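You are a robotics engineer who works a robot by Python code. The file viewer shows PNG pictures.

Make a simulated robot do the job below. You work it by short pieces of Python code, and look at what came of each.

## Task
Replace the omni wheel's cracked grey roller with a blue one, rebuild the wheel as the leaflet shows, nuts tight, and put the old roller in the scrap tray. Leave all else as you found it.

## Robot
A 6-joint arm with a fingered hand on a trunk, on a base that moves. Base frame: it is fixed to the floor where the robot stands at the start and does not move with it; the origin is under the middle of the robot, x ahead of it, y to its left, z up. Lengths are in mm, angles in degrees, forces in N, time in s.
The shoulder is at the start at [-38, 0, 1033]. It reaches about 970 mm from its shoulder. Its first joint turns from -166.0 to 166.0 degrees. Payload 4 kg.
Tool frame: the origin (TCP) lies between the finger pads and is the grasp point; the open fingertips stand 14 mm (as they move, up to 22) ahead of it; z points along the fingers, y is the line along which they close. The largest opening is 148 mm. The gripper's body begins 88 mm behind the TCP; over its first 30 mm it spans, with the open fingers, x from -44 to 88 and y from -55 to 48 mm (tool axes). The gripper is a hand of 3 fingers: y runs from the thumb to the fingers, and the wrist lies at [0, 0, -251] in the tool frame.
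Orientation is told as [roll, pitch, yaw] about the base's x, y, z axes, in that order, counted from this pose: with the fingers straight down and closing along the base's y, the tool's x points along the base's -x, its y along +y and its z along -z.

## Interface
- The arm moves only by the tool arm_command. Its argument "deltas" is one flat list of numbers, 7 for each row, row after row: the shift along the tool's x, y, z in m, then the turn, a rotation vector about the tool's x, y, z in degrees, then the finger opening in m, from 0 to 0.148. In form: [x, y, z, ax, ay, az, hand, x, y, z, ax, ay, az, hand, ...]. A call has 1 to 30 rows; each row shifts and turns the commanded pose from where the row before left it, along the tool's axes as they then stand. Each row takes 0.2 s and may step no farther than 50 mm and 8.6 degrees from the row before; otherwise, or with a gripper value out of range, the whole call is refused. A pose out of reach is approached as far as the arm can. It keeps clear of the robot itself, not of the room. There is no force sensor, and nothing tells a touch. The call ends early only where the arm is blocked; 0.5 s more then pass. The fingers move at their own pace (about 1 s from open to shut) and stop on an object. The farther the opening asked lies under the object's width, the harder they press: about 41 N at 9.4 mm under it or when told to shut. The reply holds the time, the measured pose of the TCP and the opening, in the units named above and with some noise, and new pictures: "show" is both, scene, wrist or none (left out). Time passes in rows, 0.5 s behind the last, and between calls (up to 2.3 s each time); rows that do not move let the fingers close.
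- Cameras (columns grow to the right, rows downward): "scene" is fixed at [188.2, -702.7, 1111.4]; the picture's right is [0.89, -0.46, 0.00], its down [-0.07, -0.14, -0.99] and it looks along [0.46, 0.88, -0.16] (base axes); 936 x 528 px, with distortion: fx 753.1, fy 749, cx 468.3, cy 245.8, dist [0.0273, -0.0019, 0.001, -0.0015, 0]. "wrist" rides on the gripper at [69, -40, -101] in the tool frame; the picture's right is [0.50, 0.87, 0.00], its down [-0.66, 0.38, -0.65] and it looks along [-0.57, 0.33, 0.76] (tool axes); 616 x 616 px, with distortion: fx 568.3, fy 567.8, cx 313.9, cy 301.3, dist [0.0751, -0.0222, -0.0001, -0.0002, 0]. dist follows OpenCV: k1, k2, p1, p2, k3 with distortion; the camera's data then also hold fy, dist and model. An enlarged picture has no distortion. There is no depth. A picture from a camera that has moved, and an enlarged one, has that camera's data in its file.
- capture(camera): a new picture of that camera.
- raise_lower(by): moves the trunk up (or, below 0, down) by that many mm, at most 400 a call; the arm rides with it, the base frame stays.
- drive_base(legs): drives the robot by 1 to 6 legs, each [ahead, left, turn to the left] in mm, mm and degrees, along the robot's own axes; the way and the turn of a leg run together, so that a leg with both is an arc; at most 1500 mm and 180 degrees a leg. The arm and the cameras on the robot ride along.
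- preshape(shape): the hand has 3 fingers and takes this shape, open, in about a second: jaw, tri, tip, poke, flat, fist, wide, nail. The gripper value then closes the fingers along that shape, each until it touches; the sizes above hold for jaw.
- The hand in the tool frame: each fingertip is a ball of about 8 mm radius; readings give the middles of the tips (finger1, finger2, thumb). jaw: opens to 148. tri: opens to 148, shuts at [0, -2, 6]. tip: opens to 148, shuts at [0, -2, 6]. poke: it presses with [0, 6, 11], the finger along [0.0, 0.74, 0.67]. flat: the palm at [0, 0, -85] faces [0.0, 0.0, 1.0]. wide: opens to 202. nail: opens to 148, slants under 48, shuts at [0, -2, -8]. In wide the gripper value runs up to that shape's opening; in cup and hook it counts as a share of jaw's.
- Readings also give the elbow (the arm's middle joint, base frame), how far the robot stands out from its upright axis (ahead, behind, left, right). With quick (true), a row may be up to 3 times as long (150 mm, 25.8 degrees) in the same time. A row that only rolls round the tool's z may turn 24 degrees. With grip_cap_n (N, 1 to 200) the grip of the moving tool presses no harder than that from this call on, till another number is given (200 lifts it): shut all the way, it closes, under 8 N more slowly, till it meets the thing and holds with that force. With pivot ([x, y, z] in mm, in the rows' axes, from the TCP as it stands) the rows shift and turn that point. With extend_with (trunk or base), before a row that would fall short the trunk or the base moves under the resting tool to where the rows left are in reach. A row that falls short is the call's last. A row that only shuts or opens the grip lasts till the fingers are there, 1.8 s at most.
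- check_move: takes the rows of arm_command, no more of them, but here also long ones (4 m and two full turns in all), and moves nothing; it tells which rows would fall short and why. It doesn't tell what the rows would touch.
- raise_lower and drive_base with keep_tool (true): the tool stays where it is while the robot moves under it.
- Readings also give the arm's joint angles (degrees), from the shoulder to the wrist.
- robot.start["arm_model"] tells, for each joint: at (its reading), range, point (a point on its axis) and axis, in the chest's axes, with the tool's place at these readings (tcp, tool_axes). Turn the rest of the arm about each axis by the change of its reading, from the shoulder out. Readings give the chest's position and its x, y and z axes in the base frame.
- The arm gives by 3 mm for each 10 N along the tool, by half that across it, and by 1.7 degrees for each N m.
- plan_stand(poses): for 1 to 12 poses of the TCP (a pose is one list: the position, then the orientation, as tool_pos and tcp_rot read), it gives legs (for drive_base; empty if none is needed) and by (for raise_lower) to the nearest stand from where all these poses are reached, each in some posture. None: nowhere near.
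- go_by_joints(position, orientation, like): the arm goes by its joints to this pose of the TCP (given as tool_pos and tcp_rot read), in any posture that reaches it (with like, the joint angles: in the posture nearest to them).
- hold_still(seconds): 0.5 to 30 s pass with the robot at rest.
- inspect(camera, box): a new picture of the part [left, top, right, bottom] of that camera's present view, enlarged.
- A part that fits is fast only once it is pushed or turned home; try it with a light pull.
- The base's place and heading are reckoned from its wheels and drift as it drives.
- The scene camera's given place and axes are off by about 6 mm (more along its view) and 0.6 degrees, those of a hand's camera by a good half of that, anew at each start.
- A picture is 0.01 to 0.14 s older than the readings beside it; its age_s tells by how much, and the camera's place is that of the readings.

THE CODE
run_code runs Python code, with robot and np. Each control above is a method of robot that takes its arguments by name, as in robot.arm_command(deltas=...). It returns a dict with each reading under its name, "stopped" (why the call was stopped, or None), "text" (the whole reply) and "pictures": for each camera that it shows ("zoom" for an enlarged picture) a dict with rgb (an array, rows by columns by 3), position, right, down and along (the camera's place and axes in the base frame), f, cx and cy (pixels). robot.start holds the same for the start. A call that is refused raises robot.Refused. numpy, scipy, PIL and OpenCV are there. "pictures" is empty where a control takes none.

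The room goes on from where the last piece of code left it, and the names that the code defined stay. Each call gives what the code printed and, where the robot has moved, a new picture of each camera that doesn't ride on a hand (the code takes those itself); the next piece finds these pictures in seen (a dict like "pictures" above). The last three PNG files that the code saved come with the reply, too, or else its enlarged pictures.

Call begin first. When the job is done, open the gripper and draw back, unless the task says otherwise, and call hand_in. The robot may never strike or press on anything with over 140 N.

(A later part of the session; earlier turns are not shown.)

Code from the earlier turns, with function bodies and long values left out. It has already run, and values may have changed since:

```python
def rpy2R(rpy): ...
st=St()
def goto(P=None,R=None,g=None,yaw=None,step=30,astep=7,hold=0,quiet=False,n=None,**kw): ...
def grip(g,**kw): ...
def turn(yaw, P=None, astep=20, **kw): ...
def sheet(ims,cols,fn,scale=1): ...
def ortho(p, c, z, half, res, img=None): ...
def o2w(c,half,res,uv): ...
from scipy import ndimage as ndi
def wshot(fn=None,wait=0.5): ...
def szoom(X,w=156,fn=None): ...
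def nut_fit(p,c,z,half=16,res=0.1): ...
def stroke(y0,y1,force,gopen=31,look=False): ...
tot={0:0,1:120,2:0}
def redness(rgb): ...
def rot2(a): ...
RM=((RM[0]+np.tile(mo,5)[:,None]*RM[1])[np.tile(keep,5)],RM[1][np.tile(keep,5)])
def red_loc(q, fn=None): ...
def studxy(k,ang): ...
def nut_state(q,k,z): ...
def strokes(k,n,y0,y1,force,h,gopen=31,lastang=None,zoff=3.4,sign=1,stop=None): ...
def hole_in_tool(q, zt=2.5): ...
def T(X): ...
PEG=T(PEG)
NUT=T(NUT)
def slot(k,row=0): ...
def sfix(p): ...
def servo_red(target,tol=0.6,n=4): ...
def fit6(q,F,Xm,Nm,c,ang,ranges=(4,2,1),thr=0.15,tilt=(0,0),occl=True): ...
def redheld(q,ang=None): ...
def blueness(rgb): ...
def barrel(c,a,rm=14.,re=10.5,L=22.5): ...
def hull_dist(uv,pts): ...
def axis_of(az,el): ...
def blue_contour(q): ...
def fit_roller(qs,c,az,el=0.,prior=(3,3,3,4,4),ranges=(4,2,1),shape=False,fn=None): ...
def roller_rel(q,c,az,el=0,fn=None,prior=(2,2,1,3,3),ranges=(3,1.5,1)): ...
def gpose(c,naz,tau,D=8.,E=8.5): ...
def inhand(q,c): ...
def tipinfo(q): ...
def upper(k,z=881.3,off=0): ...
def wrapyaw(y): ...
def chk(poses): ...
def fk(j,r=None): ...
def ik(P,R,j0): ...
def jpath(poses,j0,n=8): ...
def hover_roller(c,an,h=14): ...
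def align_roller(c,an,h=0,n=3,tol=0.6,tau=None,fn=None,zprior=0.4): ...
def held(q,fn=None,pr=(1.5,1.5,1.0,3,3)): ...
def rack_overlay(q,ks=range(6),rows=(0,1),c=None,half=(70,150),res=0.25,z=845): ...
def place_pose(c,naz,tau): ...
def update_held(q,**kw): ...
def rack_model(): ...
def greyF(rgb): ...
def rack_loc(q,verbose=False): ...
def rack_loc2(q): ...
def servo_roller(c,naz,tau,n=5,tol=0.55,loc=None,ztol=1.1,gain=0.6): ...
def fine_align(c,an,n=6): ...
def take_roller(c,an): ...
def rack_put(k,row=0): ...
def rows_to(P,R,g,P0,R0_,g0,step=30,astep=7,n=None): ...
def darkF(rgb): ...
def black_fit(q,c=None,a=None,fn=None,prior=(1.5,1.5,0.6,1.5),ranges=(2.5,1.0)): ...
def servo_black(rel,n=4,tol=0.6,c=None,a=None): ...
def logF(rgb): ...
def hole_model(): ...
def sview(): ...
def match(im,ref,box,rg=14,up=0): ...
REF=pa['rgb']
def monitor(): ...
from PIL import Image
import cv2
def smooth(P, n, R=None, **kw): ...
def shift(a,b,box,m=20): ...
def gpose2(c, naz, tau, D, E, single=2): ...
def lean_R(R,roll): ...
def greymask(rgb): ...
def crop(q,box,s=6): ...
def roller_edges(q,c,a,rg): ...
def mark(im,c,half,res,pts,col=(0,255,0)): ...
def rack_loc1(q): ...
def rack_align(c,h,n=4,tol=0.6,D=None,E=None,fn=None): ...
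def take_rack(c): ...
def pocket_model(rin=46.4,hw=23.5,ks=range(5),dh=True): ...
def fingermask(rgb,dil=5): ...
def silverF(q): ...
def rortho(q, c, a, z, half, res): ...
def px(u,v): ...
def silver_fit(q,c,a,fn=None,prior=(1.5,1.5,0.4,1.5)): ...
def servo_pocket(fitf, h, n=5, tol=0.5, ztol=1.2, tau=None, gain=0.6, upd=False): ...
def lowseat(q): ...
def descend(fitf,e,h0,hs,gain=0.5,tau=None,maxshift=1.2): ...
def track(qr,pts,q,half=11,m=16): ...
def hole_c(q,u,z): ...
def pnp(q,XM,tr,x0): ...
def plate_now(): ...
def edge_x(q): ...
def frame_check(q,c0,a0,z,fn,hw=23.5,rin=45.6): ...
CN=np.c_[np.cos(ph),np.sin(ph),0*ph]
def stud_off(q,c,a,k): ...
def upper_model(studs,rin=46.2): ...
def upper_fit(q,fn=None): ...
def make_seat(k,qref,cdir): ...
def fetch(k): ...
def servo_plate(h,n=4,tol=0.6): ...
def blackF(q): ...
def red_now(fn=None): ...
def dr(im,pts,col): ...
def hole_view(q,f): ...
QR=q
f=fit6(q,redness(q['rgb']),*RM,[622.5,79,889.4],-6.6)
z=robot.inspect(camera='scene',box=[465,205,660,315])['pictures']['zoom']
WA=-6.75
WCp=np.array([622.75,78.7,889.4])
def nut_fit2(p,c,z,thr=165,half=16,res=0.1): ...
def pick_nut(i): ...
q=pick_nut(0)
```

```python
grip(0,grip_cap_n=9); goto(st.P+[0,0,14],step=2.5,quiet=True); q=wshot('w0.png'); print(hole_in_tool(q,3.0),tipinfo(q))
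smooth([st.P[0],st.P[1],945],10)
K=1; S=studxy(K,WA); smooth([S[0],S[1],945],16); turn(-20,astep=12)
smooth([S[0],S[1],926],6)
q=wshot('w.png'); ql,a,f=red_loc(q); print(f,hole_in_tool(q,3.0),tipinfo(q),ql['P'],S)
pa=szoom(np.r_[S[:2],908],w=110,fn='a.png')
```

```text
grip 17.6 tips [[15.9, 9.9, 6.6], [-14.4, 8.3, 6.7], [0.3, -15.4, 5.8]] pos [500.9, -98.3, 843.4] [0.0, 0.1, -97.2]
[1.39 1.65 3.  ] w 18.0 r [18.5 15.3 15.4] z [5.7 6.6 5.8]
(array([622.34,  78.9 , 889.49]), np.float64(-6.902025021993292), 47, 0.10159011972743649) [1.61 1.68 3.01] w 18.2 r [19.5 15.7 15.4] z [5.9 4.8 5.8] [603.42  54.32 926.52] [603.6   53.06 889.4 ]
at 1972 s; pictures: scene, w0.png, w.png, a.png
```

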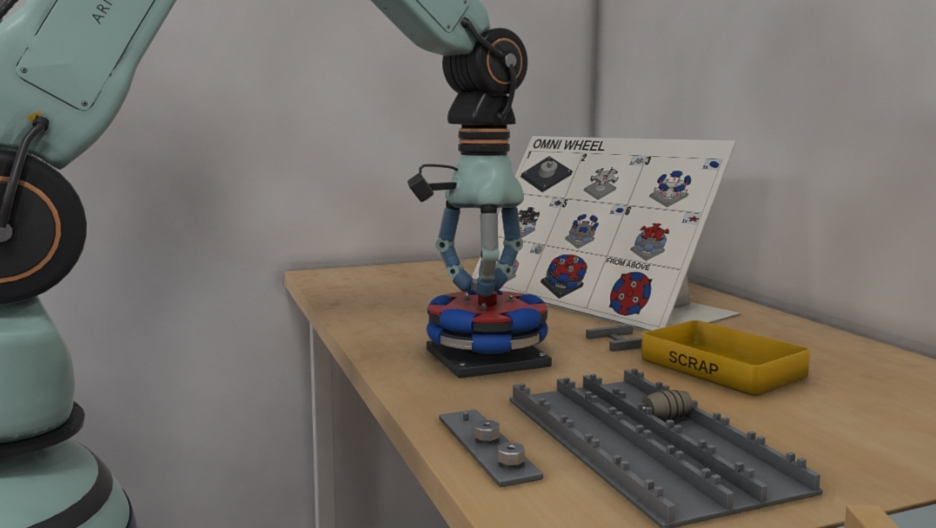

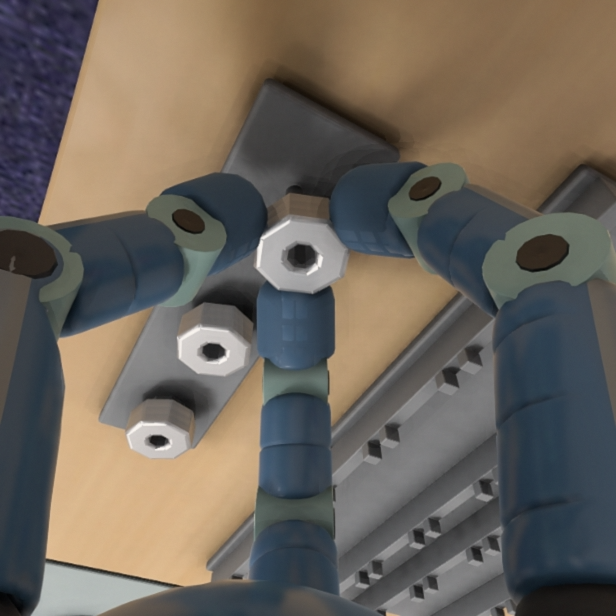

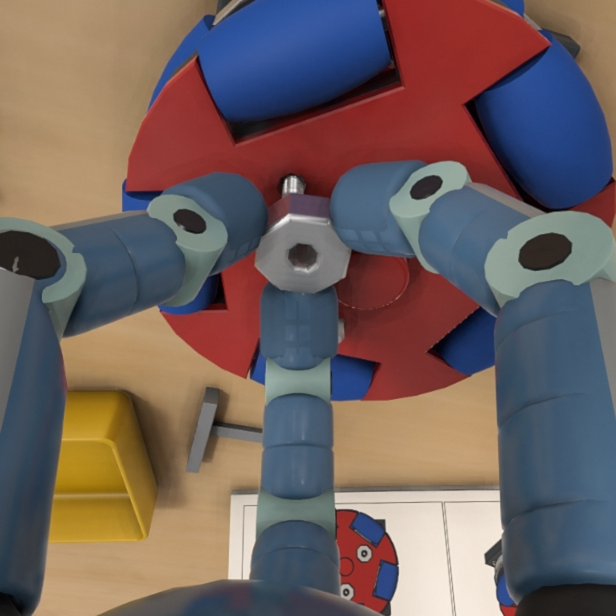

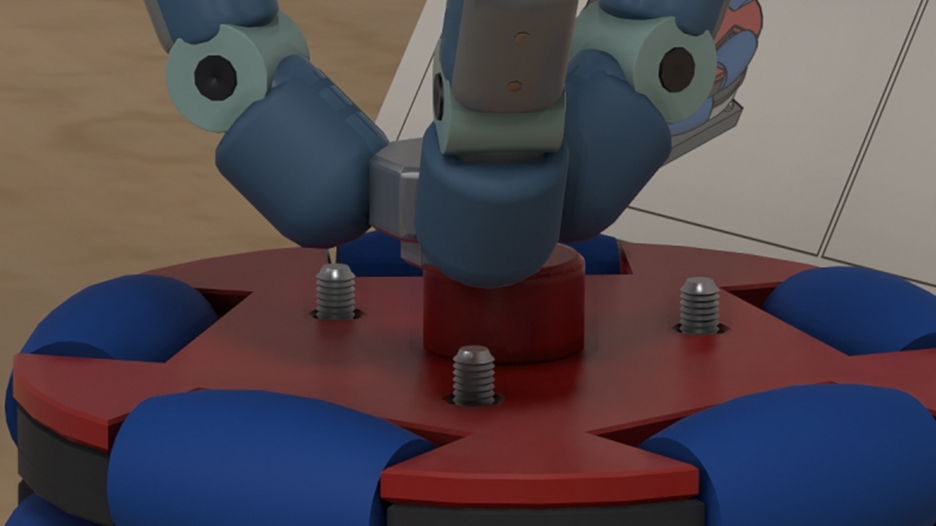

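```python
zt=q['P'][2]-3.1
im=ortho(q,q['P'],zt,16,0.04)
h=q['R']@hole_in_tool(q,3.1)+q['P']; nf=nut_fit(q,q['P'],zt); print(h,nf,q['P'],q['R'].T@(np.r_[nf[0],zt]-q['P']))
mark(im,q['P'],16,0.04,[q['P']],(255,0,0)); mark(im,q['P'],16,0.04,h+3*CN); mark(im,q['P'],16,0.04,h+10.5*CN)
im2=ortho(ql,S,897,10,0.025); mark(im2,S,10,0.025,S+2*CN)
sheet([im,im2],2,'a.png')
```

```text
[602.16  56.66 923.51] (array([602.23,  56.57]), np.float64(25.77061073374371), np.float64(382.45000000000005)) [603.01  54.52 926.61] [1.42 1.65 3.11]
at 1972 s; pictures: a.png
```

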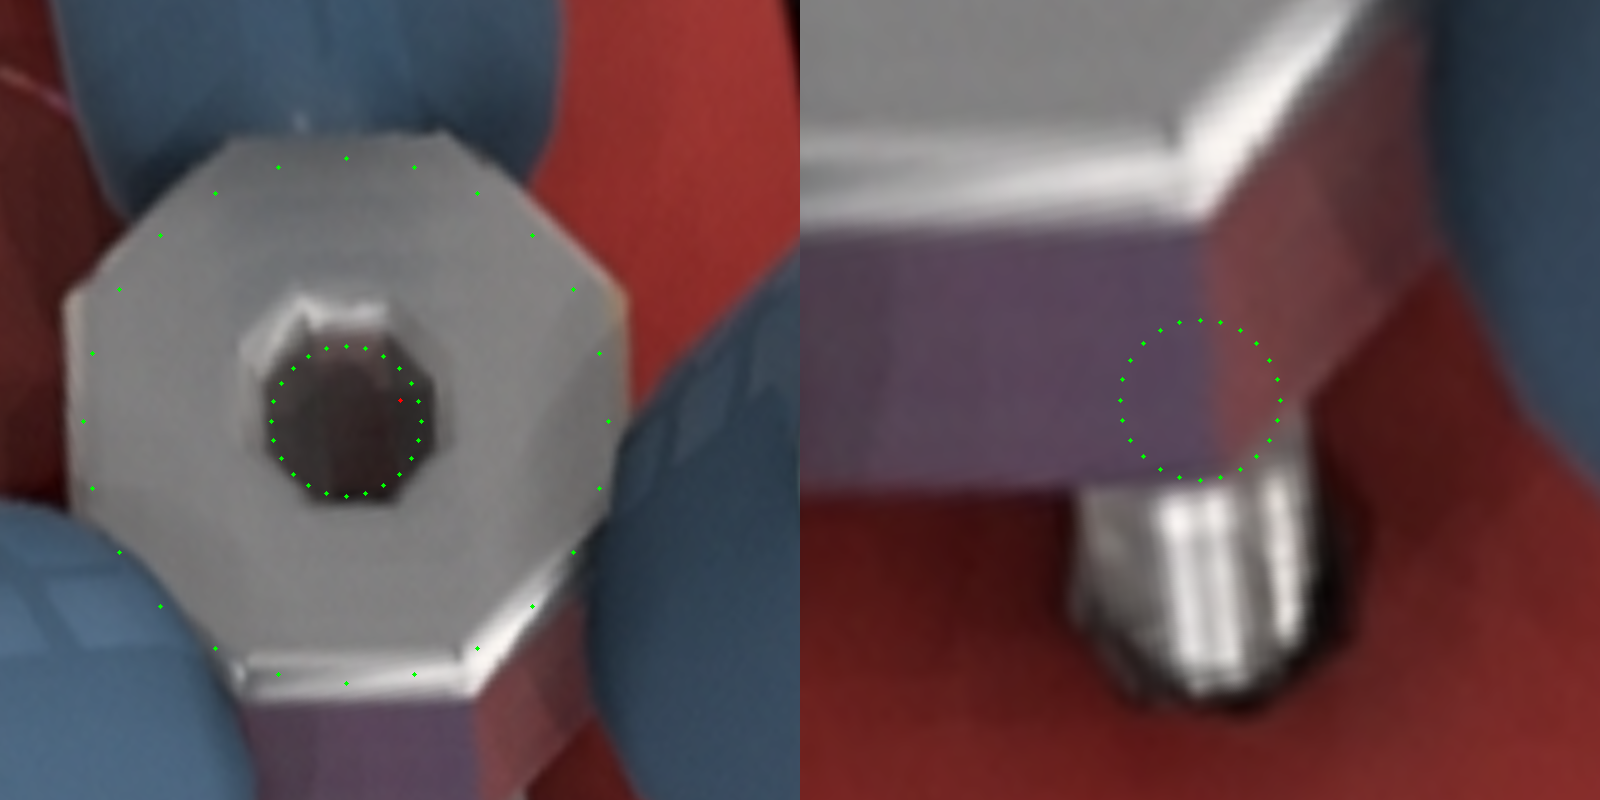

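```python
QRl,aR,_=red_loc(QR)
def stud_tip(q,s,z=897):
    o=ortho(q,s,z,6,0.05).astype(np.float32); return o
sheet([ortho(QRl,studxy(k,aR),897,6,0.03) for k in range(3)],3,'b.png')
def servo_nut(k,z,n=5,tol=0.45,zt=3.1,off=(0,0)):
    for i in range(n):
        q,a,f=red_loc(wshot()); hv=hole_in_tool(q,zt); X=q['P']+q['R']@hv; S=studxy(k,a)+np.r_[off,0]
        e=np.r_[S[:2]-X[:2],z-q['P'][2]]; print('  nut in hand',hv,'e',e,'z',q['P'][2].round(1),'cmd',st.P[2].round(1),'wa %.1f'%a,f[2])
        if (np.abs(e[:2]).max()<tol and abs(e[2])<0.9) or i==n-1: break
        goto(st.P+np.where(np.abs(e)>2.2,0.9,0.55)*e,step=3,quiet=True)
    return q,e,hv
turn(-26)
q,e,hv=servo_nut(K,918.0)
pa=szoom(np.r_[S[:2],903],w=90,fn='a.png')
```

```text
nut in hand [1.63 1.61 3.11] e [ 0.72 -3.33 -8.36] z 926.4 cmd 926.0 wa -7.0 49
  nut in hand [1.02 2.15 3.11] e [-0.58 -0.47 -0.55] z 918.6 cmd 918.5 wa -6.9 51
  nut in hand [1.16 2.35 3.11] e [-0.5  -0.74 -0.58] z 918.6 cmd 918.2 wa -6.8 51
  nut in hand [1.16 2.32 3.11] e [0.28 0.74 0.05] z 917.9 cmd 917.9 wa -7.0 48
  nut in hand [1.15 2.33 3.11] e [-0.13 -0.17 -0.03] z 918.0 cmd 917.9 wa -7.0 49
at 1977 s; pictures: scene, b.png, a.png
```

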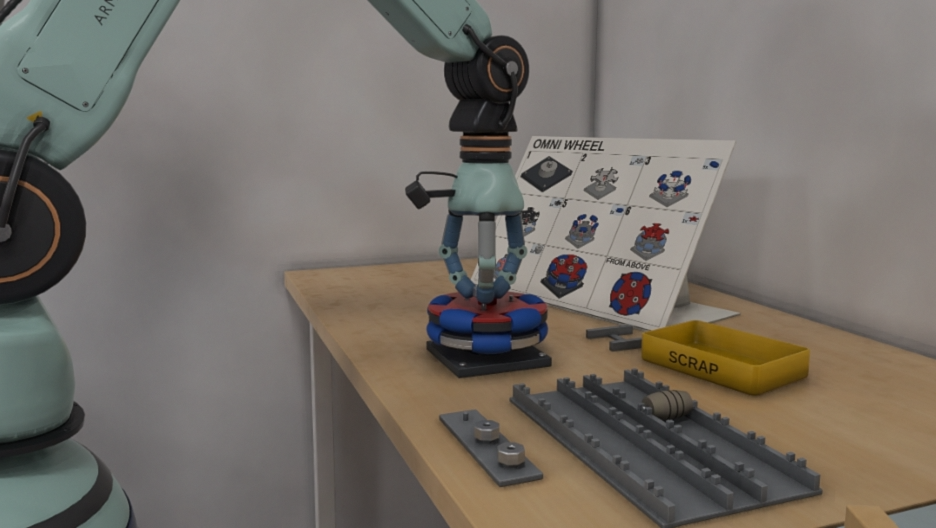

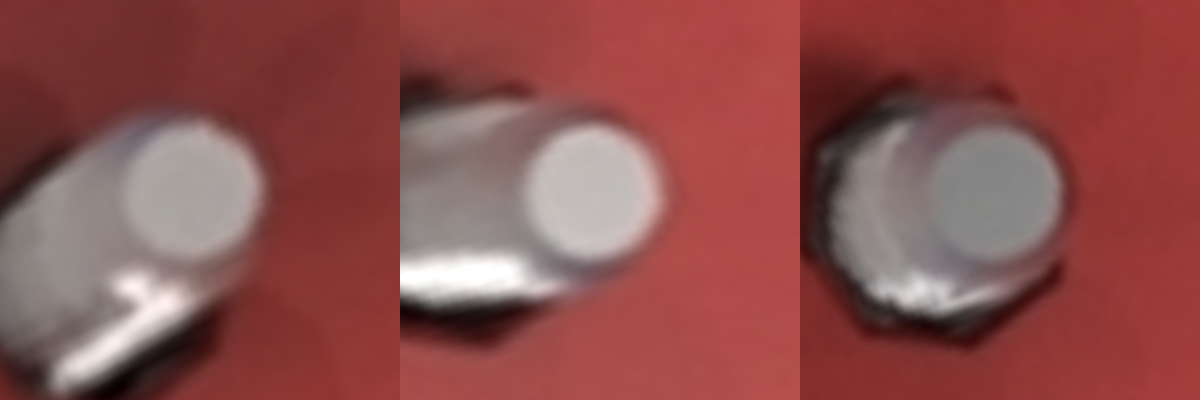

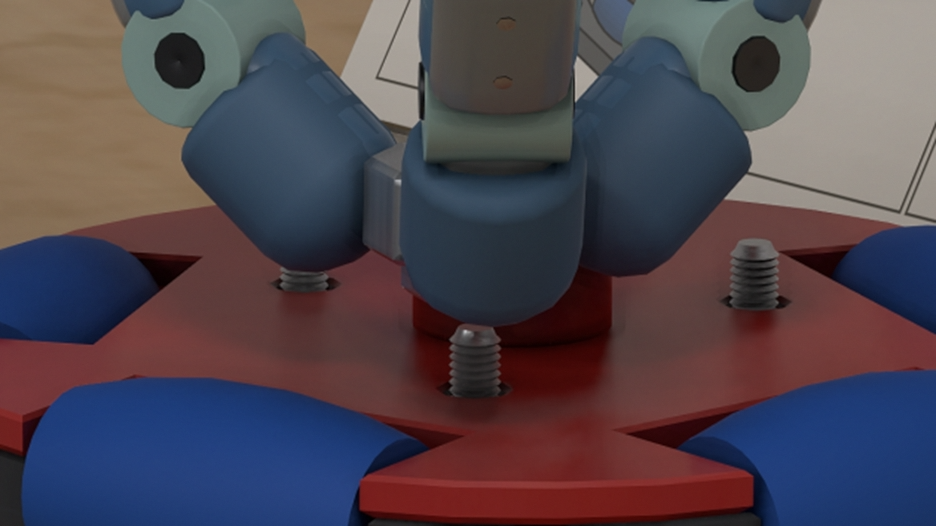

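```python
OFF=(0.25,0.2)
q,e,hv=servo_nut(K,915.3,zt=1.0,off=OFF); print(q['tips'], q['tips'].mean(0)*2)
ims=[szoom(np.r_[S[:2],903],w=70)['rgb']]
for z in (913.3,911.5,910.0):
    goto(st.P+[0.5*e[0],0.5*e[1],z-q['P'][2]],step=1,quiet=True); q,e,hv=servo_nut(K,z,n=1,zt=1.0,off=OFF)
    ims.append(szoom(np.r_[S[:2],903],w=70)['rgb'])
    if q['P'][2]-z>1.3: print('stop'); break
sheet([cv2.resize(i_,None,fx=0.6,fy=0.6,interpolation=cv2.INTER_AREA) for i_ in ims],2,'a.png'); Image.fromarray(q['rgb']).save('w.png')
```

```text
nut in hand [2.7  1.57 1.01] e [ 1.84  0.05 -2.76] z 918.1 cmd 917.9 wa -7.0 49
  nut in hand [2.97 1.6  1.01] e [ 1.53 -0.99 -0.61] z 915.9 cmd 915.4 wa -6.9 49
  nut in hand [2.91 1.48 1.01] e [ 0.71 -0.4  -0.71] z 916.0 cmd 915.1 wa -7.0 50
  nut in hand [3.11 1.54 1.01] e [ 0.18 -0.17 -0.83] z 916.1 cmd 914.7 wa -6.9 48
[[ 17.   10.1   5.6]
 [-13.6   8.6   6.2]
 [  0.  -15.3   6.1]] [ 2.27  2.27 11.93]
  nut in hand [2.81 1.56 1.01] e [0.58 0.08 1.17] z 912.1 cmd 911.8 wa -6.9 46
  nut in hand [3.48 1.38 1.01] e [ 0.68 -0.19  0.88] z 910.6 cmd 911.2 wa -6.6 48
  nut in hand [3.23 1.27 1.01] e [ 0.54 -0.23 -0.3 ] z 910.3 cmd 910.6 wa -6.6 48
at 1984 s; pictures: scene, a.png, w.png
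```

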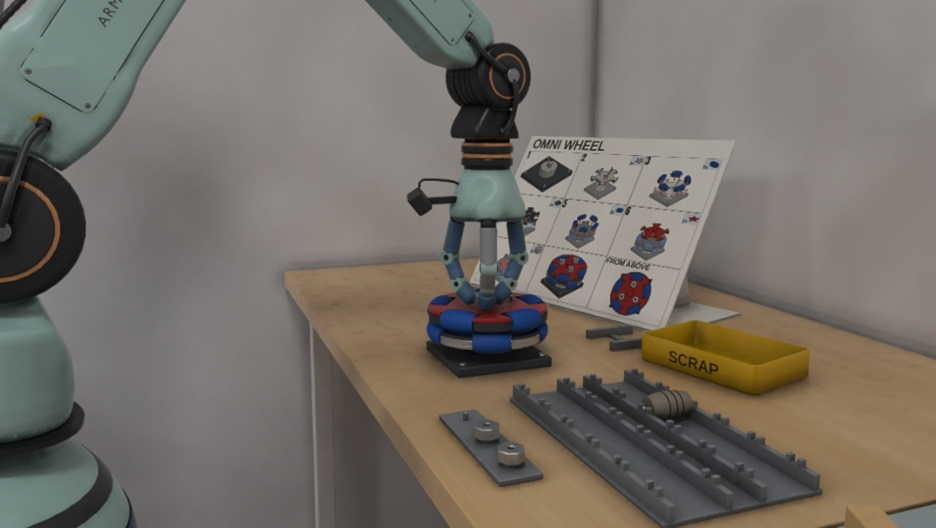

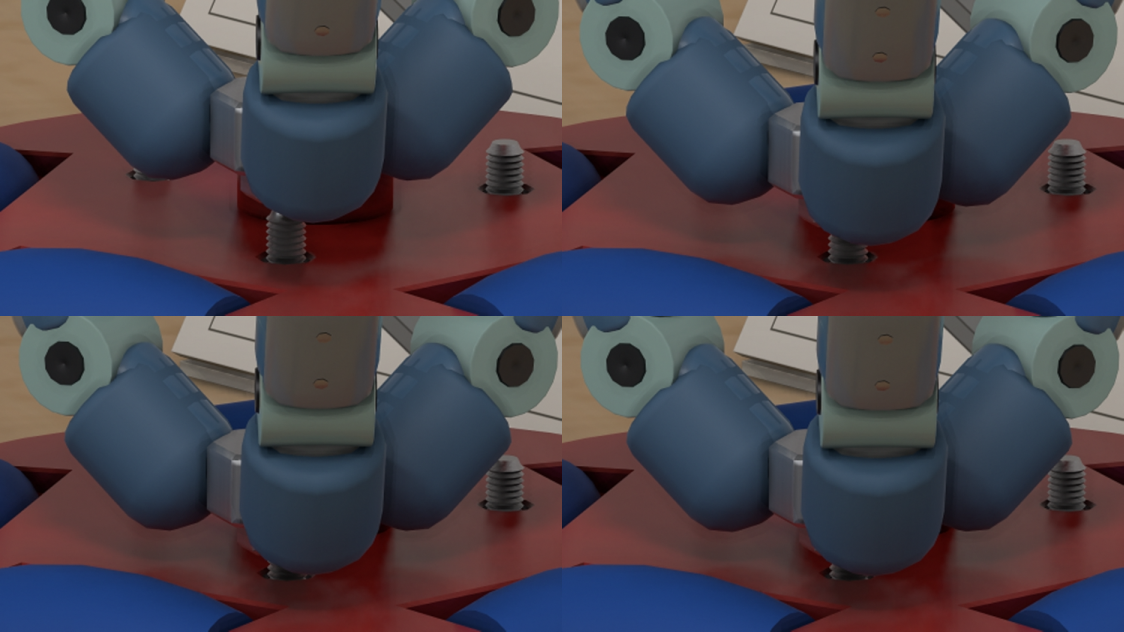

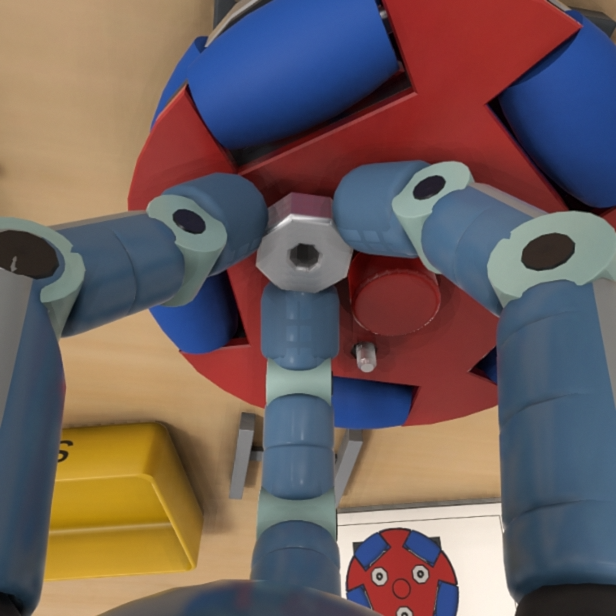

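```python
goto(st.P+[0,0,-0.6],quiet=True); grip(31)
WCp0=WCp.copy()
def studxy(k,ang): return WCp+32*rot2(ang+[0,-120,120][k])[:,0]+[0.25,0.2,0]
q,ns=nut_state(wshot(),K,908.7); print(ns)
goto(st.P+np.r_[ns['s'][:2],908.7+3.3]-q['P'],step=2,quiet=True)
turn(-18)
q,ns=nut_state(wshot('w.png'),K,908.7); print(ns,q['P'])
turn(-54); pa=szoom(np.r_[S[:2],903],w=70,fn='a.png')
```

```text
grip 32.3 tips [[20.5, 11.9, 5.8], [-20.8, 12.4, 6.7], [1.2, -24.6, 4.9]] pos [604.9, 51.1, 910.9] [0.1, 0.1, -26.0]
{'h': np.float64(3.987901555754547), 'side': np.float64(0.06713756493976254), 'ang': np.float64(17.837962444588726), 'area': np.float64(401.68000000000006), 'wa': np.float64(-6.520634682327932), 's': array([603.96,  53.18, 889.4 ])}
{'h': np.float64(3.9834390644206223), 'side': np.float64(0.08084642904048295), 'ang': np.float64(17.731647958297362), 'area': np.float64(401.76000000000005), 'wa': np.float64(-6.401631241146693), 's': array([604.01,  53.14, 889.4 ])} [603.61  52.91 912.7 ]
at 1989 s; pictures: scene, w.png, a.png
```

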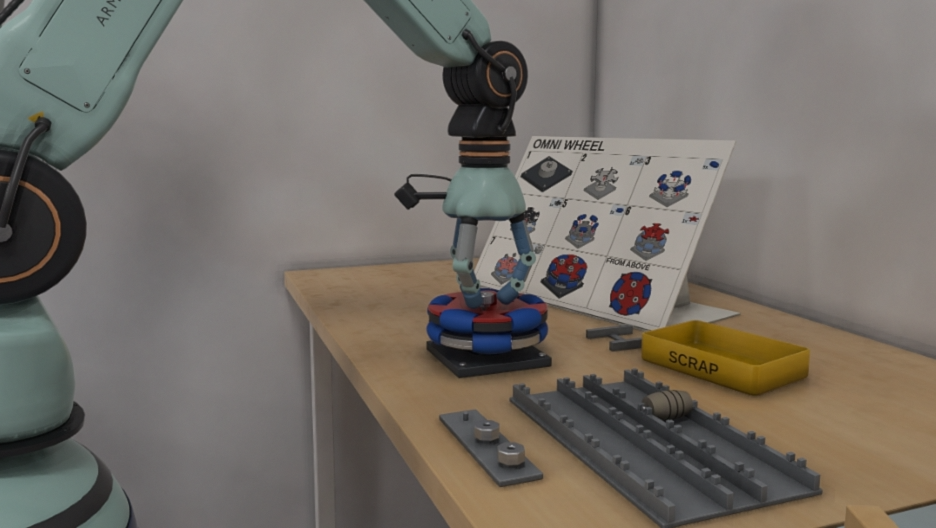

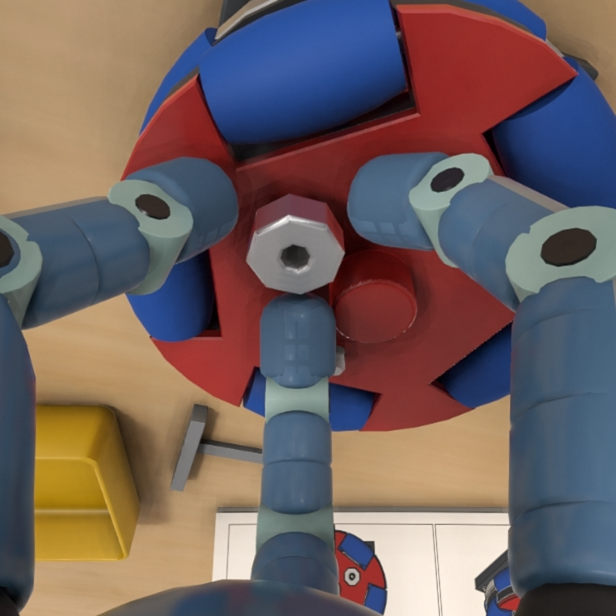

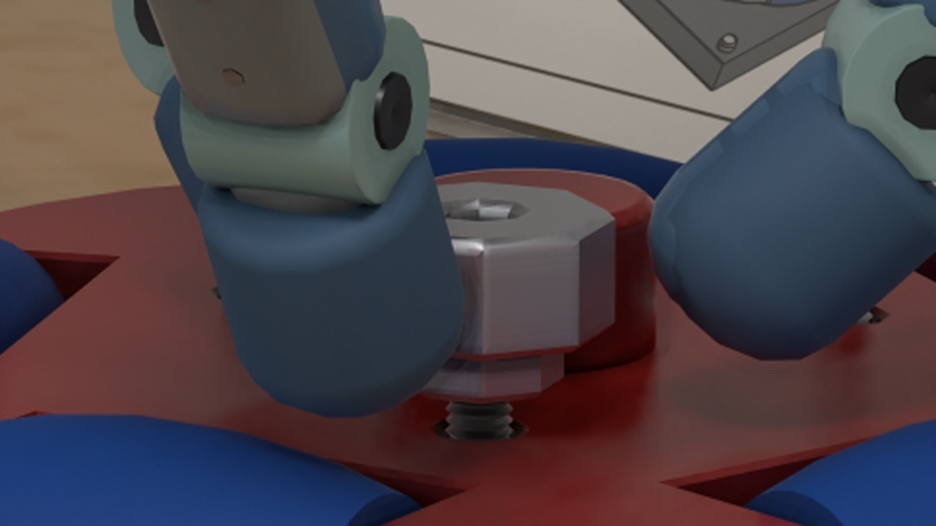

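```python
tot={0:0.,1:0.,2:0.}
la,h=strokes(K,14,-18,-54,9,3.95,lastang=ns['ang'],zoff=3.3)
```

```text
0 w 20.0 [17.4 15.8 17.3] hand err [ 0.64 -0.4   0.21] h 3.83 side 0.09 area 403 wa -6.8 d -33.4 tot -33
1 w 21.4 [17.7 17.5 17.8] hand err [ 0.45 -0.09  0.73] h 3.90 side 0.07 area 399 wa -6.5 d -33.5 tot -67
2 w 18.9 [17.  16.9 16.7] hand err [-0.8   0.31  0.36] h 3.53 side 0.01 area 404 wa -6.7 d -34.7 tot -102
3 w 20.4 [17.8 16.6 16.8] hand err [ 0.53 -0.63  0.46] h 3.66 side 0.01 area 400 wa -7.7 d -31.4 tot -133
4 w 20.2 [16.7 18.1 17.1] hand err [-0.14 -0.79 -0.87] h 3.50 side 0.00 area 400 wa -7.5 d -34.2 tot -167
5 w 18.3 [18.1 16.5 18.1] hand err [0.69 0.44 0.49] h 3.40 side 0.07 area 399 wa -8.3 d -34.5 tot -202
6 w 19.3 [17.8 17.1 17. ] hand err [-0.14 -0.24  0.68] h 3.26 side 0.11 area 398 wa -7.4 d -37.8 tot -239
7 w 19.6 [16.8 17.3 17.1] hand err [ 0.66 -0.05 -0.06] h 3.21 side 0.08 area 400 wa -8.4 d -32.7 tot -272
8 w 18.5 [18.6 15.7 17.6] hand err [ 1.18 -0.93  1.65] h 3.21 side 0.01 area 397 wa -9.2 d -31.4 tot -304
9 w 18.7 [17.1 16.4 18.7] hand err [-0.67  0.57 -0.56] h 1.78 side 0.39 area 408 wa -8.4 d -36.3 tot -340
10 w 19.5 [19.1 15.8 18.5] hand err [ 2.05 -0.99 -1.36] h 3.00 side 0.07 area 397 wa -9.2 d -30.8 tot -371
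11 w 18.8 [17.2 17.5 16.6] hand err [ 0.46 -0.11 -0.6 ] h 2.85 side 0.05 area 403 wa -9.2 d -33.0 tot -404
12 w 20.8 [16.5 18.  17. ] hand err [-0.22  0.32  0.86] h 2.50 side 0.01 area 397 wa -9.1 d -34.0 tot -438
13 w 21.0 [16.1 17.9 17.1] hand err [-0.97 -0.1   0.29] h 2.72 side 0.05 area 398 wa -9.0 d -32.0 tot -470
at 2068 s; pictures: scene
```

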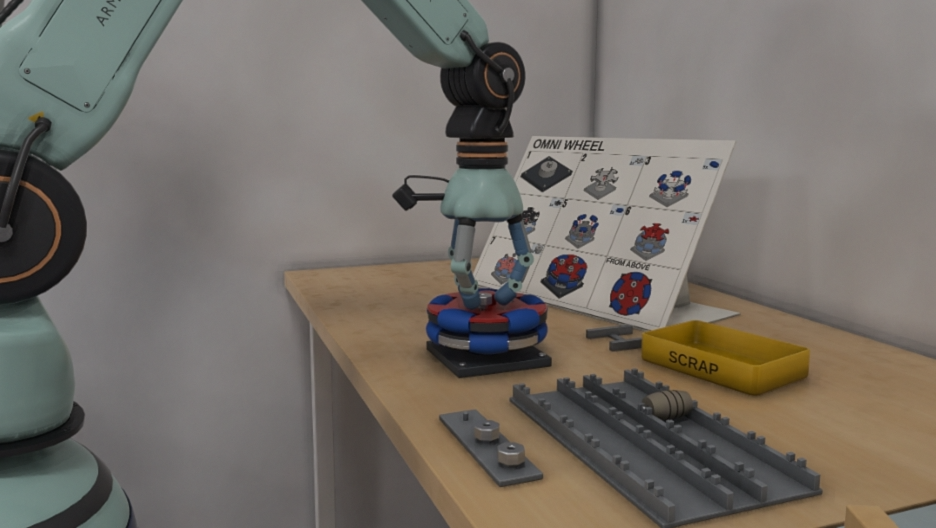

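```python
la=(la+(-8.8-WA))%45; WA=-8.8
la,h=strokes(K,24,-20,-56,9,2.65,lastang=la,zoff=3.3,stop=lambda d,ns: tot[K]<-1290)
```

```text
0 w 17.6 [17.2 16.6 16.6] hand err [ 0.4   0.48 -0.02] h 2.61 side 0.08 area 401 wa -9.2 d -33.5 tot -503
1 w 17.7 [17.1 16.8 17.2] hand err [ 0.56 -0.2   0.7 ] h 2.45 side 0.08 area 398 wa -9.5 d -34.5 tot -538
2 w 22.1 [17.4 18.2 18.8] hand err [-0.09  0.06  0.38] h 2.44 side 0.03 area 400 wa -10.0 d -31.9 tot -569
3 w 19.1 [15.7 17.1 16.6] hand err [-0.27  0.64 -0.27] h 2.22 side 0.11 area 400 wa -9.9 d -35.2 tot -605
4 w 19.9 [17.3 16.1 17.1] hand err [ 0.19 -0.22  1.34] h 2.06 side 0.04 area 405 wa -10.0 d -33.4 tot -638
5 w 18.6 [16.7 17.9 17.3] hand err [ 0.37 -0.02  0.22] h 2.11 side 0.01 area 398 wa -9.8 d -32.8 tot -671
6 w 17.5 [17.7 17.  15.4] hand err [-0.34 -0.68  0.47] h 1.96 side 0.02 area 403 wa -10.1 d -35.9 tot -707
7 w 18.6 [17.5 18.  16.8] hand err [0.24 0.04 0.01] h 1.91 side 0.06 area 400 wa -9.3 d -33.3 tot -740
8 w 17.2 [16.7 17.7 17. ] hand err [0.47 0.36 0.59] h 1.80 side 0.12 area 403 wa -10.3 d -30.8 tot -771
9 w 19.6 [16.1 16.9 16.2] hand err [ 0.37 -0.44  0.1 ] h 1.98 side 0.02 area 393 wa -10.2 d -35.2 tot -806
10 w 18.4 [16.3 17.2 17.3] hand err [ 0.52 -0.36 -0.17] h 1.81 side 0.01 area 395 wa -10.1 d -33.3 tot -839
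11 w 17.7 [16.  17.1 17.5] hand err [-0.2   0.87  0.6 ] h 1.58 side 0.08 area 402 wa -9.7 d -35.7 tot -875
12 w 20.3 [16.3 17.6 18.7] hand err [-0.19  0.15  0.28] h 1.42 side 0.06 area 399 wa -9.5 d -32.8 tot -908
13 w 19.7 [16.4 17.1 17. ] hand err [0.43 0.37 0.4 ] h 1.44 side 0.06 area 402 wa -10.1 d -34.0 tot -942
14 w 17.6 [18.1 17.9 17.5] hand err [ 0.41 -0.64 -1.18] h 1.37 side 0.01 area 397 wa -10.4 d -35.1 tot -977
15 w 18.8 [17.4 17.1 16.8] hand err [-0.03  0.14  0.54] h 1.28 side 0.15 area 396 wa -10.4 d -32.3 tot -1009
16 w 17.8 [16.5 16.9 17. ] hand err [0.23 0.48 0.5 ] h 1.03 side 0.02 area 404 wa -10.5 d -33.3 tot -1042
17 w 18.2 [17.6 17.  17.4] hand err [ 0.66 -0.15 -0.09] h 1.02 side 0.02 area 395 wa -10.4 d -35.4 tot -1078
18 w 18.8 [16.7 17.3 17.5] hand err [ 0.9  -0.78  0.92] h 0.97 side 0.06 area 399 wa -10.5 d -33.0 tot -1111
19 w 18.6 [16.8 17.6 17.3] hand err [-0.26  0.22 -0.47] h 0.85 side 0.04 area 398 wa -10.5 d -33.6 tot -1144
20 w 18.0 [17.4 17.3 15.9] hand err [ 0.16  0.09 -0.81] h 0.80 side 0.01 area 401 wa -10.3 d -33.9 tot -1178
21 w 19.2 [17.3 17.6 16.4] hand err [-1.65  0.07  1.74] h -0.17 side 0.22 area 403 wa -10.8 d -33.9 tot -1212
22 w 19.1 [18.  16.1 17.3] hand err [-0.34  0.07  0.35] h -0.82 side 0.33 area 410 wa -11.1 d -35.0 tot -1247
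23 w 17.7 [19.  15.9 17.4] hand err [-0.43 -1.04  1.16] h -0.51 side 0.28 area 405 wa -11.2 d -36.6 tot -1284
at 2196 s; pictures: scene
```

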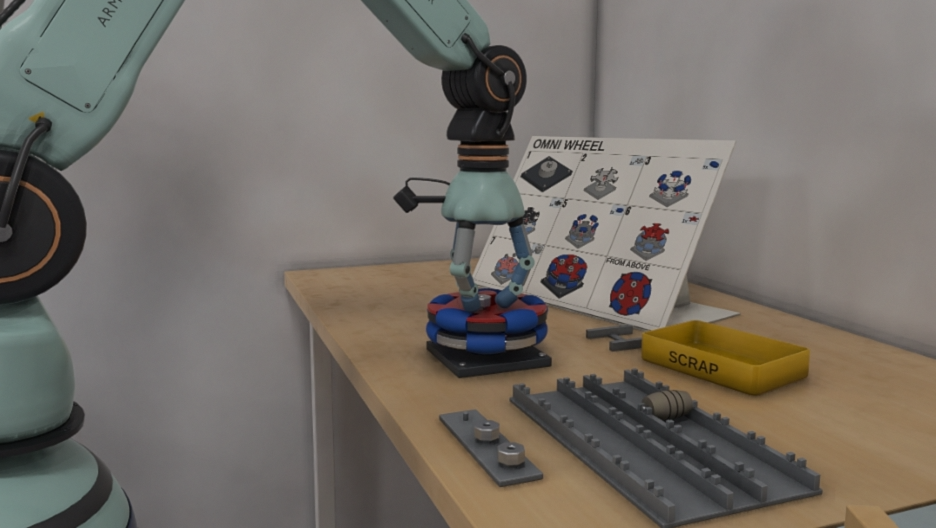

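```python
im=sview()['rgb']; print(match(im,REF,(330,480,400,522)),match(im,REF,(715,445,795,515)),match(im,REF,(175,395,240,450)))
sheet([REF,im],1,'a.png')
q=wshot('w.png'); f=fit6(q,redness(q['rgb']),*RM,WCp,-11); print(f)
```

```text
[0. 0. 1.] [0. 0. 1.] [0.   0.   0.92]
(array([621.  ,  79.2 , 891.46]), np.float64(-11.455276535009123), array([0.49, 0.23]), 30, 0.06)
at 2196 s; pictures: scene, a.png, w.png
```

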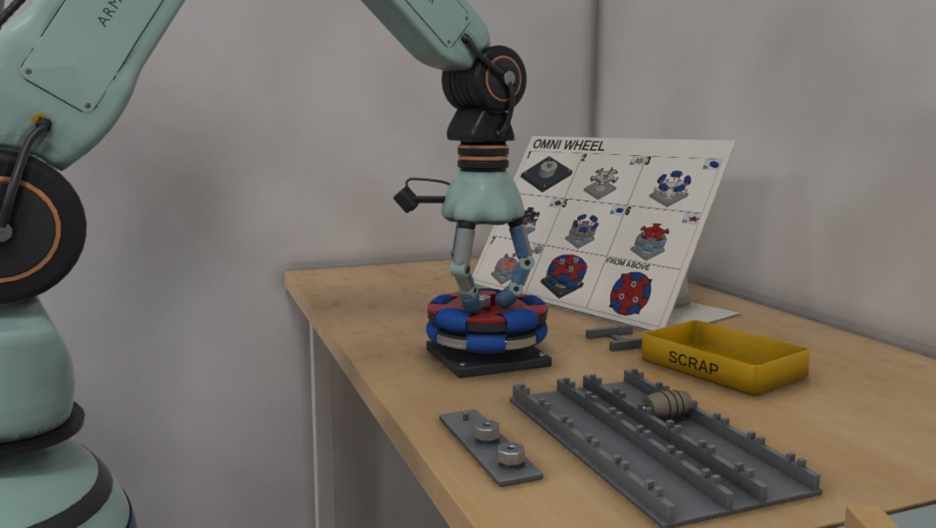

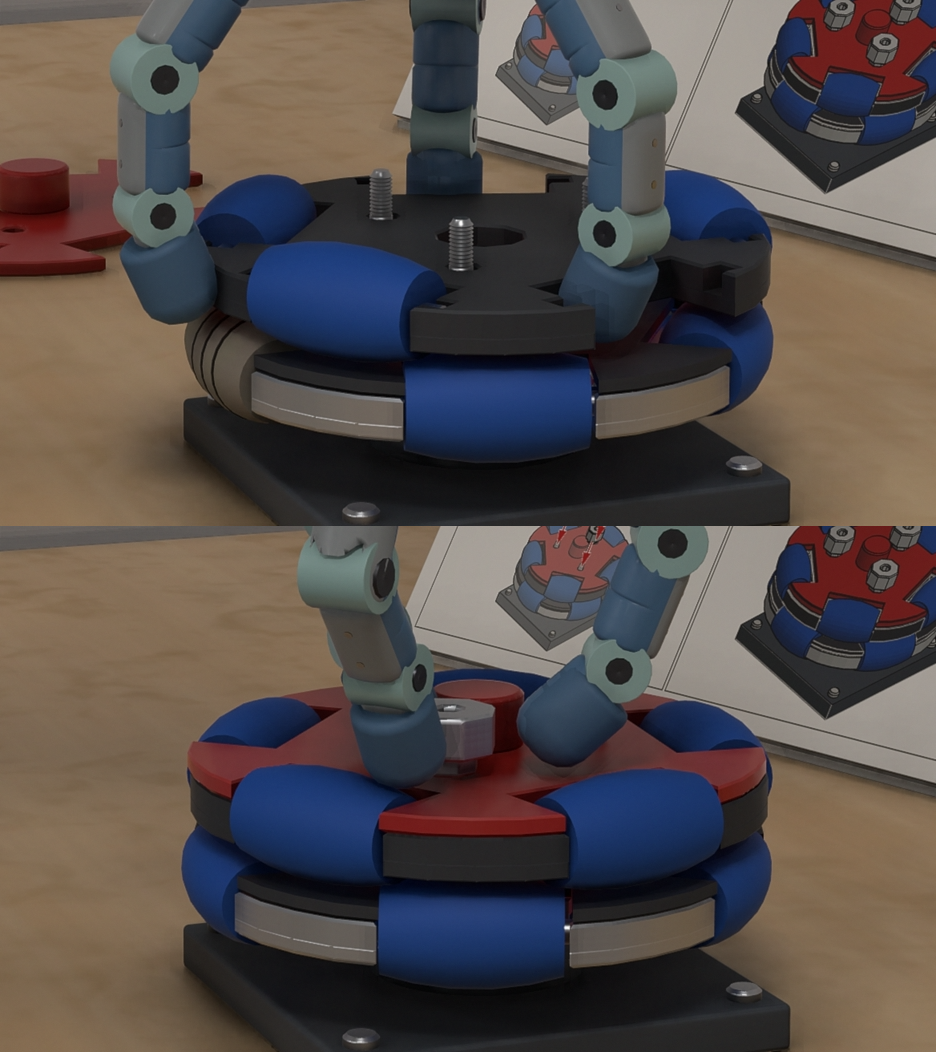

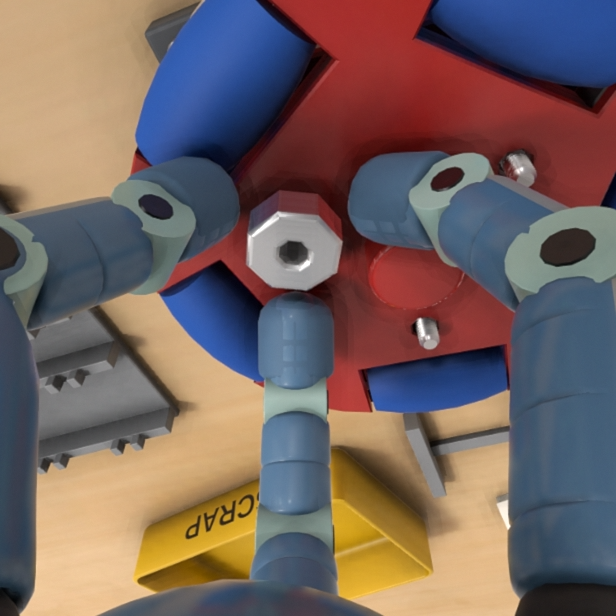

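```python
WA=-11.3
def nstate(k,h,n=1):
    global WA
    q=wshot()
    for i in range(2):
        _,a,f=red_loc(q)
        if f is not None: WA=a
    ql,ns=nut_state(q,k,904.9+h)
    ns['rel']=(ns['ang']-WA)%45   # nut angle against the wheel
    return ql,ns
def run_down(k,n,force,h,rel,zoff=3.3,gopen=31,y=(-22,-58),until=None,hmin=0.0):
    for i in range(n):
        s=stroke(y[0],y[1],force,gopen); q,ns=nstate(k,h)
        d=(ns['rel']-rel+40)%45-40; rel=ns['rel']; tot[k]+=d; h=max(hmin,h+d/360)
        e=q['P']-np.r_[ns['s'][:2],904.9+h+zoff]
        print(i,'F',force,'w',s[1],s[2],'err',e,'h %.2f (%.2f) side %.2f wa %.1f d %.1f tot %.0f'%(ns['h'],h,ns['side'],ns['wa'],d,tot[k]))
        if 0.7<np.linalg.norm(e)<3.5: goto(st.P-0.6*e,quiet=True)
        if ns['side']>1.5 or abs(ns['h']-h)>2 or (until and until(d)): print('stop'); break
    return rel,h,d
q,ns=nstate(K,0.45); print(ns,q['P'])
e=q['P']-np.r_[ns['s'][:2],904.9+0.45+3.3]; goto(st.P-0.7*e,quiet=True)
rel,h,d=run_down(K,9,9,0.45,ns['rel'],until=lambda d:d>-22)
pa=szoom(np.r_[S[:2],900],w=70,fn='a.png')
```

```text
{'h': np.float64(0.6009550018850405), 'side': np.float64(0.13712186396571346), 'ang': np.float64(34.627244126173174), 'area': np.float64(397.74), 'wa': np.float64(-11.726889148941792), 's': array([601.7 ,  55.02, 889.4 ]), 'rel': np.float64(1.3424052306112344)} [603.43  54.38 907.74]
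0 F 9 w 17.2 [17.  16.8 17.4] err [ 0.47  1.78 -0.28] h 0.29 (0.35) side 0.12 wa -12.0 d -36.9 tot -1321
1 F 9 w 19.0 [17.2 17.5 15.8] err [-0.69 -1.57  0.63] h 0.36 (0.26) side 0.04 wa -11.8 d -33.1 tot -1354
2 F 9 w 18.3 [17.5 15.8 16.9] err [0.49 1.06 0.07] h 0.12 (0.16) side 0.06 wa -12.1 d -33.1 tot -1387
3 F 9 w 20.0 [14.  12.3 14. ] err [ 0.69 -1.17 -0.67] h 0.02 (0.07) side 0.03 wa -12.0 d -33.2 tot -1420
4 F 9 w 20.2 [16.9 18.  17.1] err [0.11 0.22 0.94] h 0.05 (0.00) side 0.05 wa -12.0 d -33.0 tot -1453
5 F 9 w 18.8 [16.7 17.5 17.1] err [ 0.65 -0.18 -0.27] h -0.01 (0.00) side 0.04 wa -12.0 d -28.3 tot -1481
6 F 9 w 18.7 [16.4 17.3 16.9] err [ 0.28  0.22 -0.41] h -0.10 (0.00) side 0.03 wa -12.1 d -17.7 tot -1499
stop
at 2238 s; pictures: scene, a.png
```

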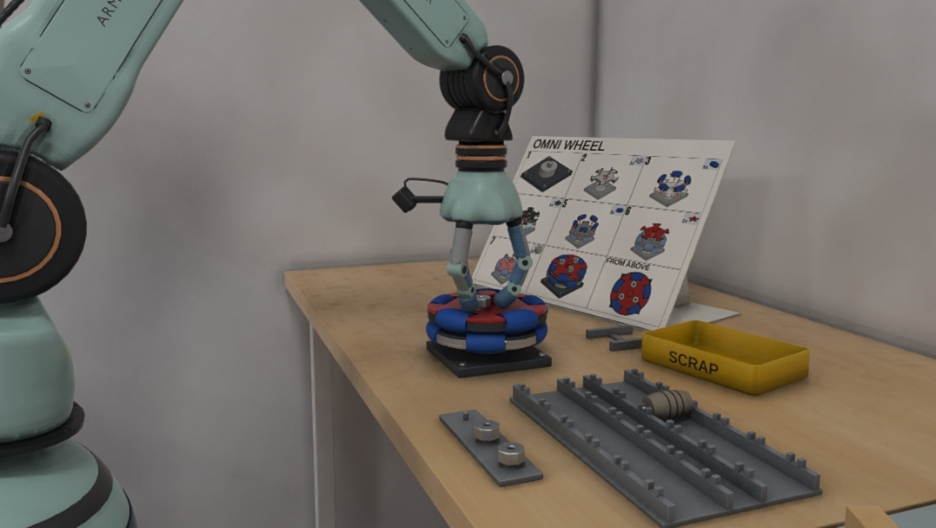

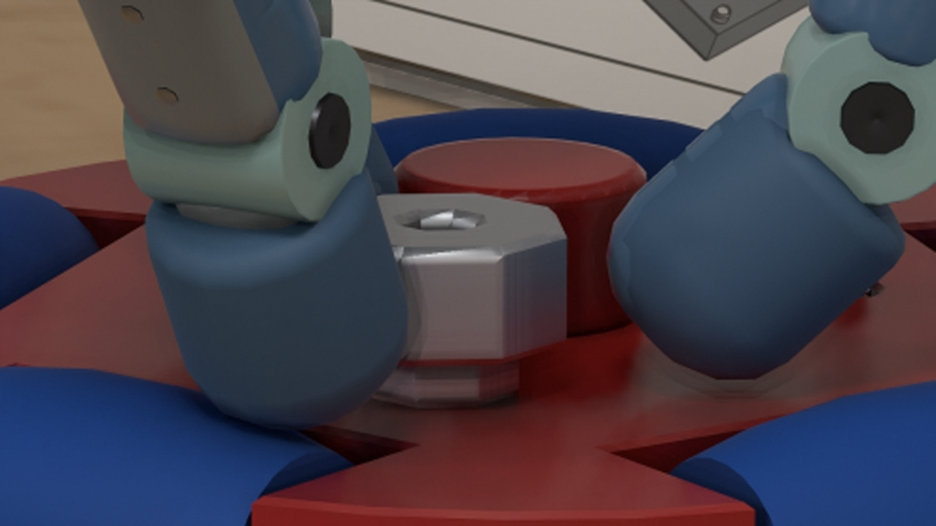

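```python
rel,h,d=run_down(K,3,9,0,rel,zoff=3.0,until=lambda d:d>-4)
REL={1:rel}
smooth(st.P+[0,0,40],8); turn(-92); smooth([PEG[1][0],PEG[1][1],945],18)
pa=szoom(np.r_[PEG[1][:2],840],w=120,fn='a.png')
smooth([PEG[1][0],PEG[1][1],885],10); q=wshot('w.png')
for z in (840.3,842.3): print(z,nut_fit2(q,PEG[1],z,thr=140),nut_fit2(q,PEG[2],z,thr=140))
```

```text
0 F 9 w 18.5 [17.9 17.2 16.2] err [-0.71 -0.24  0.41] h -0.13 (0.00) side 0.08 wa -12.2 d -20.2 tot -1519
1 F 9 w 16.9 [17. 17. 17.] err [0.14 0.06 0.8 ] h -0.22 (0.00) side 0.04 wa -12.2 d -9.1 tot -1528
2 F 9 w 19.4 [15.3 16.6 16.9] err [-0.58  1.    0.23] h -0.21 (0.00) side 0.07 wa -12.1 d -2.5 tot -1531
stop
840.3 (array([ 495.72, -150.24]), np.float64(38.37835908367203), np.float64(380.56000000000006)) (array([ 490.43, -201.57]), np.float64(44.86683844761269), np.float64(390.6))
842.3 (array([ 495.27, -149.25]), np.float64(38.26783684213191), np.float64(370.25)) (array([ 490.05, -199.9 ]), np.float64(44.862559773980855), np.float64(380.48))
at 2263 s; pictures: scene, a.png, w.png
```

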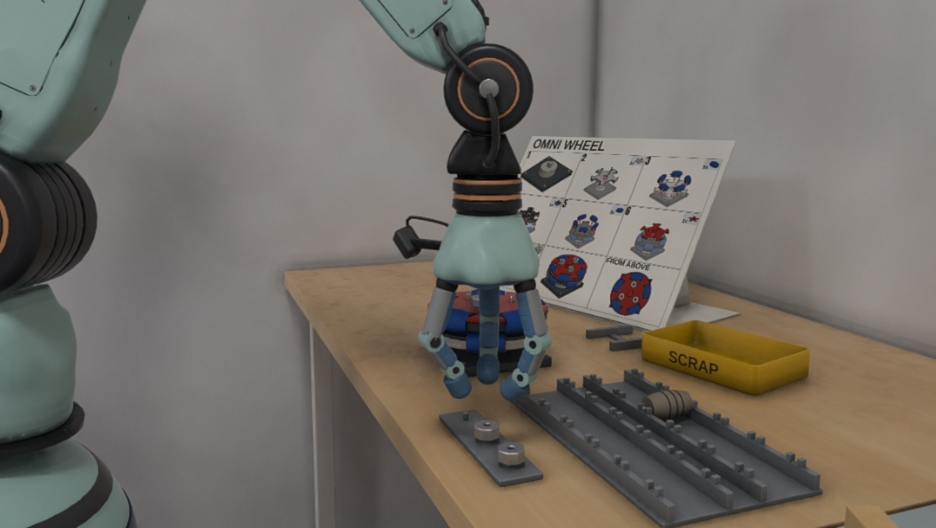

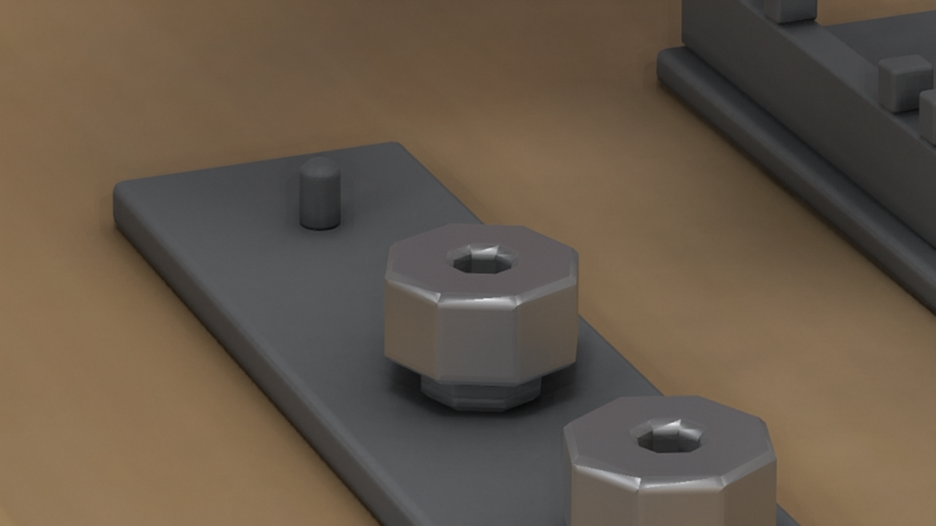

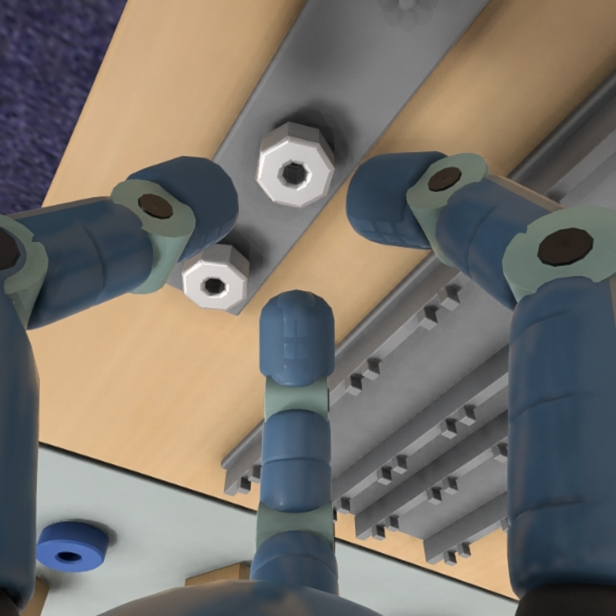

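```python
_nf2=nut_fit2
q=pick_nut(1)
grip(0,grip_cap_n=9); goto(st.P+[0,0,14],step=2.5,quiet=True); q=wshot('w0.png'); print(hole_in_tool(q,3.0),tipinfo(q),2*q['tips'].mean(0))
smooth([st.P[0],st.P[1],945],10)
K=2; S=studxy(K,WA); smooth([S[0],S[1],945],18); turn(-34,astep=12)
smooth([S[0],S[1],922],6)
q=wshot('w.png'); ql,a,f=red_loc(q); print(f,hole_in_tool(q,3.0),hole_in_tool(q,1.0),tipinfo(q),2*q['tips'].mean(0),ql['P'],S)
pa=szoom(np.r_[S[:2],905],w=80,fn='a.png')
```

```text
grip 33.5 tips [[21.7, 13.4, 6.1], [-22.6, 13.8, 5.6], [0.1, -24.9, 5.8]] pos [494.9, -148.6, 886.3] [0.1, 0.0, -92.0]
  nut (array([ 495.23, -149.93]), np.float64(36.72032534480332), np.float64(337.24)) e [-0.01 -2.42 -1.49]
  nut (array([ 495.71, -150.23]), np.float64(36.64286654891457), np.float64(335.98)) e [-0.16 -0.41 -0.48]
  nut (array([ 489.57, -152.81]), np.float64(2.133986315152153), np.float64(117.78)) e [-5.51 -2.91 -0.84]
  nut (array([ 494.82, -152.01]), np.float64(21.145846546834566), np.float64(211.69000000000003)) e [ 2.19 -0.44  0.87]
  nut (array([ 496.49, -150.72]), np.float64(37.52638585600686), np.float64(332.3)) e [1.75 0.31 0.24]
  nut (array([ 495.93, -150.81]), np.float64(36.93323476996039), np.float64(350.55)) e [1.06 1.06 0.2 ]
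grip 15.8 tips [[17.5, 10.1, 6.7], [-12.5, 6.5, 6.5], [-0.2, -15.8, 6.1]] pos [494.0, -152.4, 843.9] [0.1, 0.0, -92.0]
[2.34 1.72 3.  ] w 15.1 r [20.2 15.4 14.9] z [6.7 6.1 5.8] [ 3.2   2.47 12.4 ]
(array([622.59,  79.63, 888.78]), np.float64(-11.96064219176369), 32, 0.034945432425719625) [1.39 1.69 3.  ] [2.71 1.02 1.  ] w 16.1 r [19.2 16.7 15.6] z [6.  6.2 6.2] [ 1.73  2.   12.27] [614.23 110.15 923.19] [613.19 109.36 889.4 ]
at 2286 s; pictures: scene, w0.png, w.png, a.png
```

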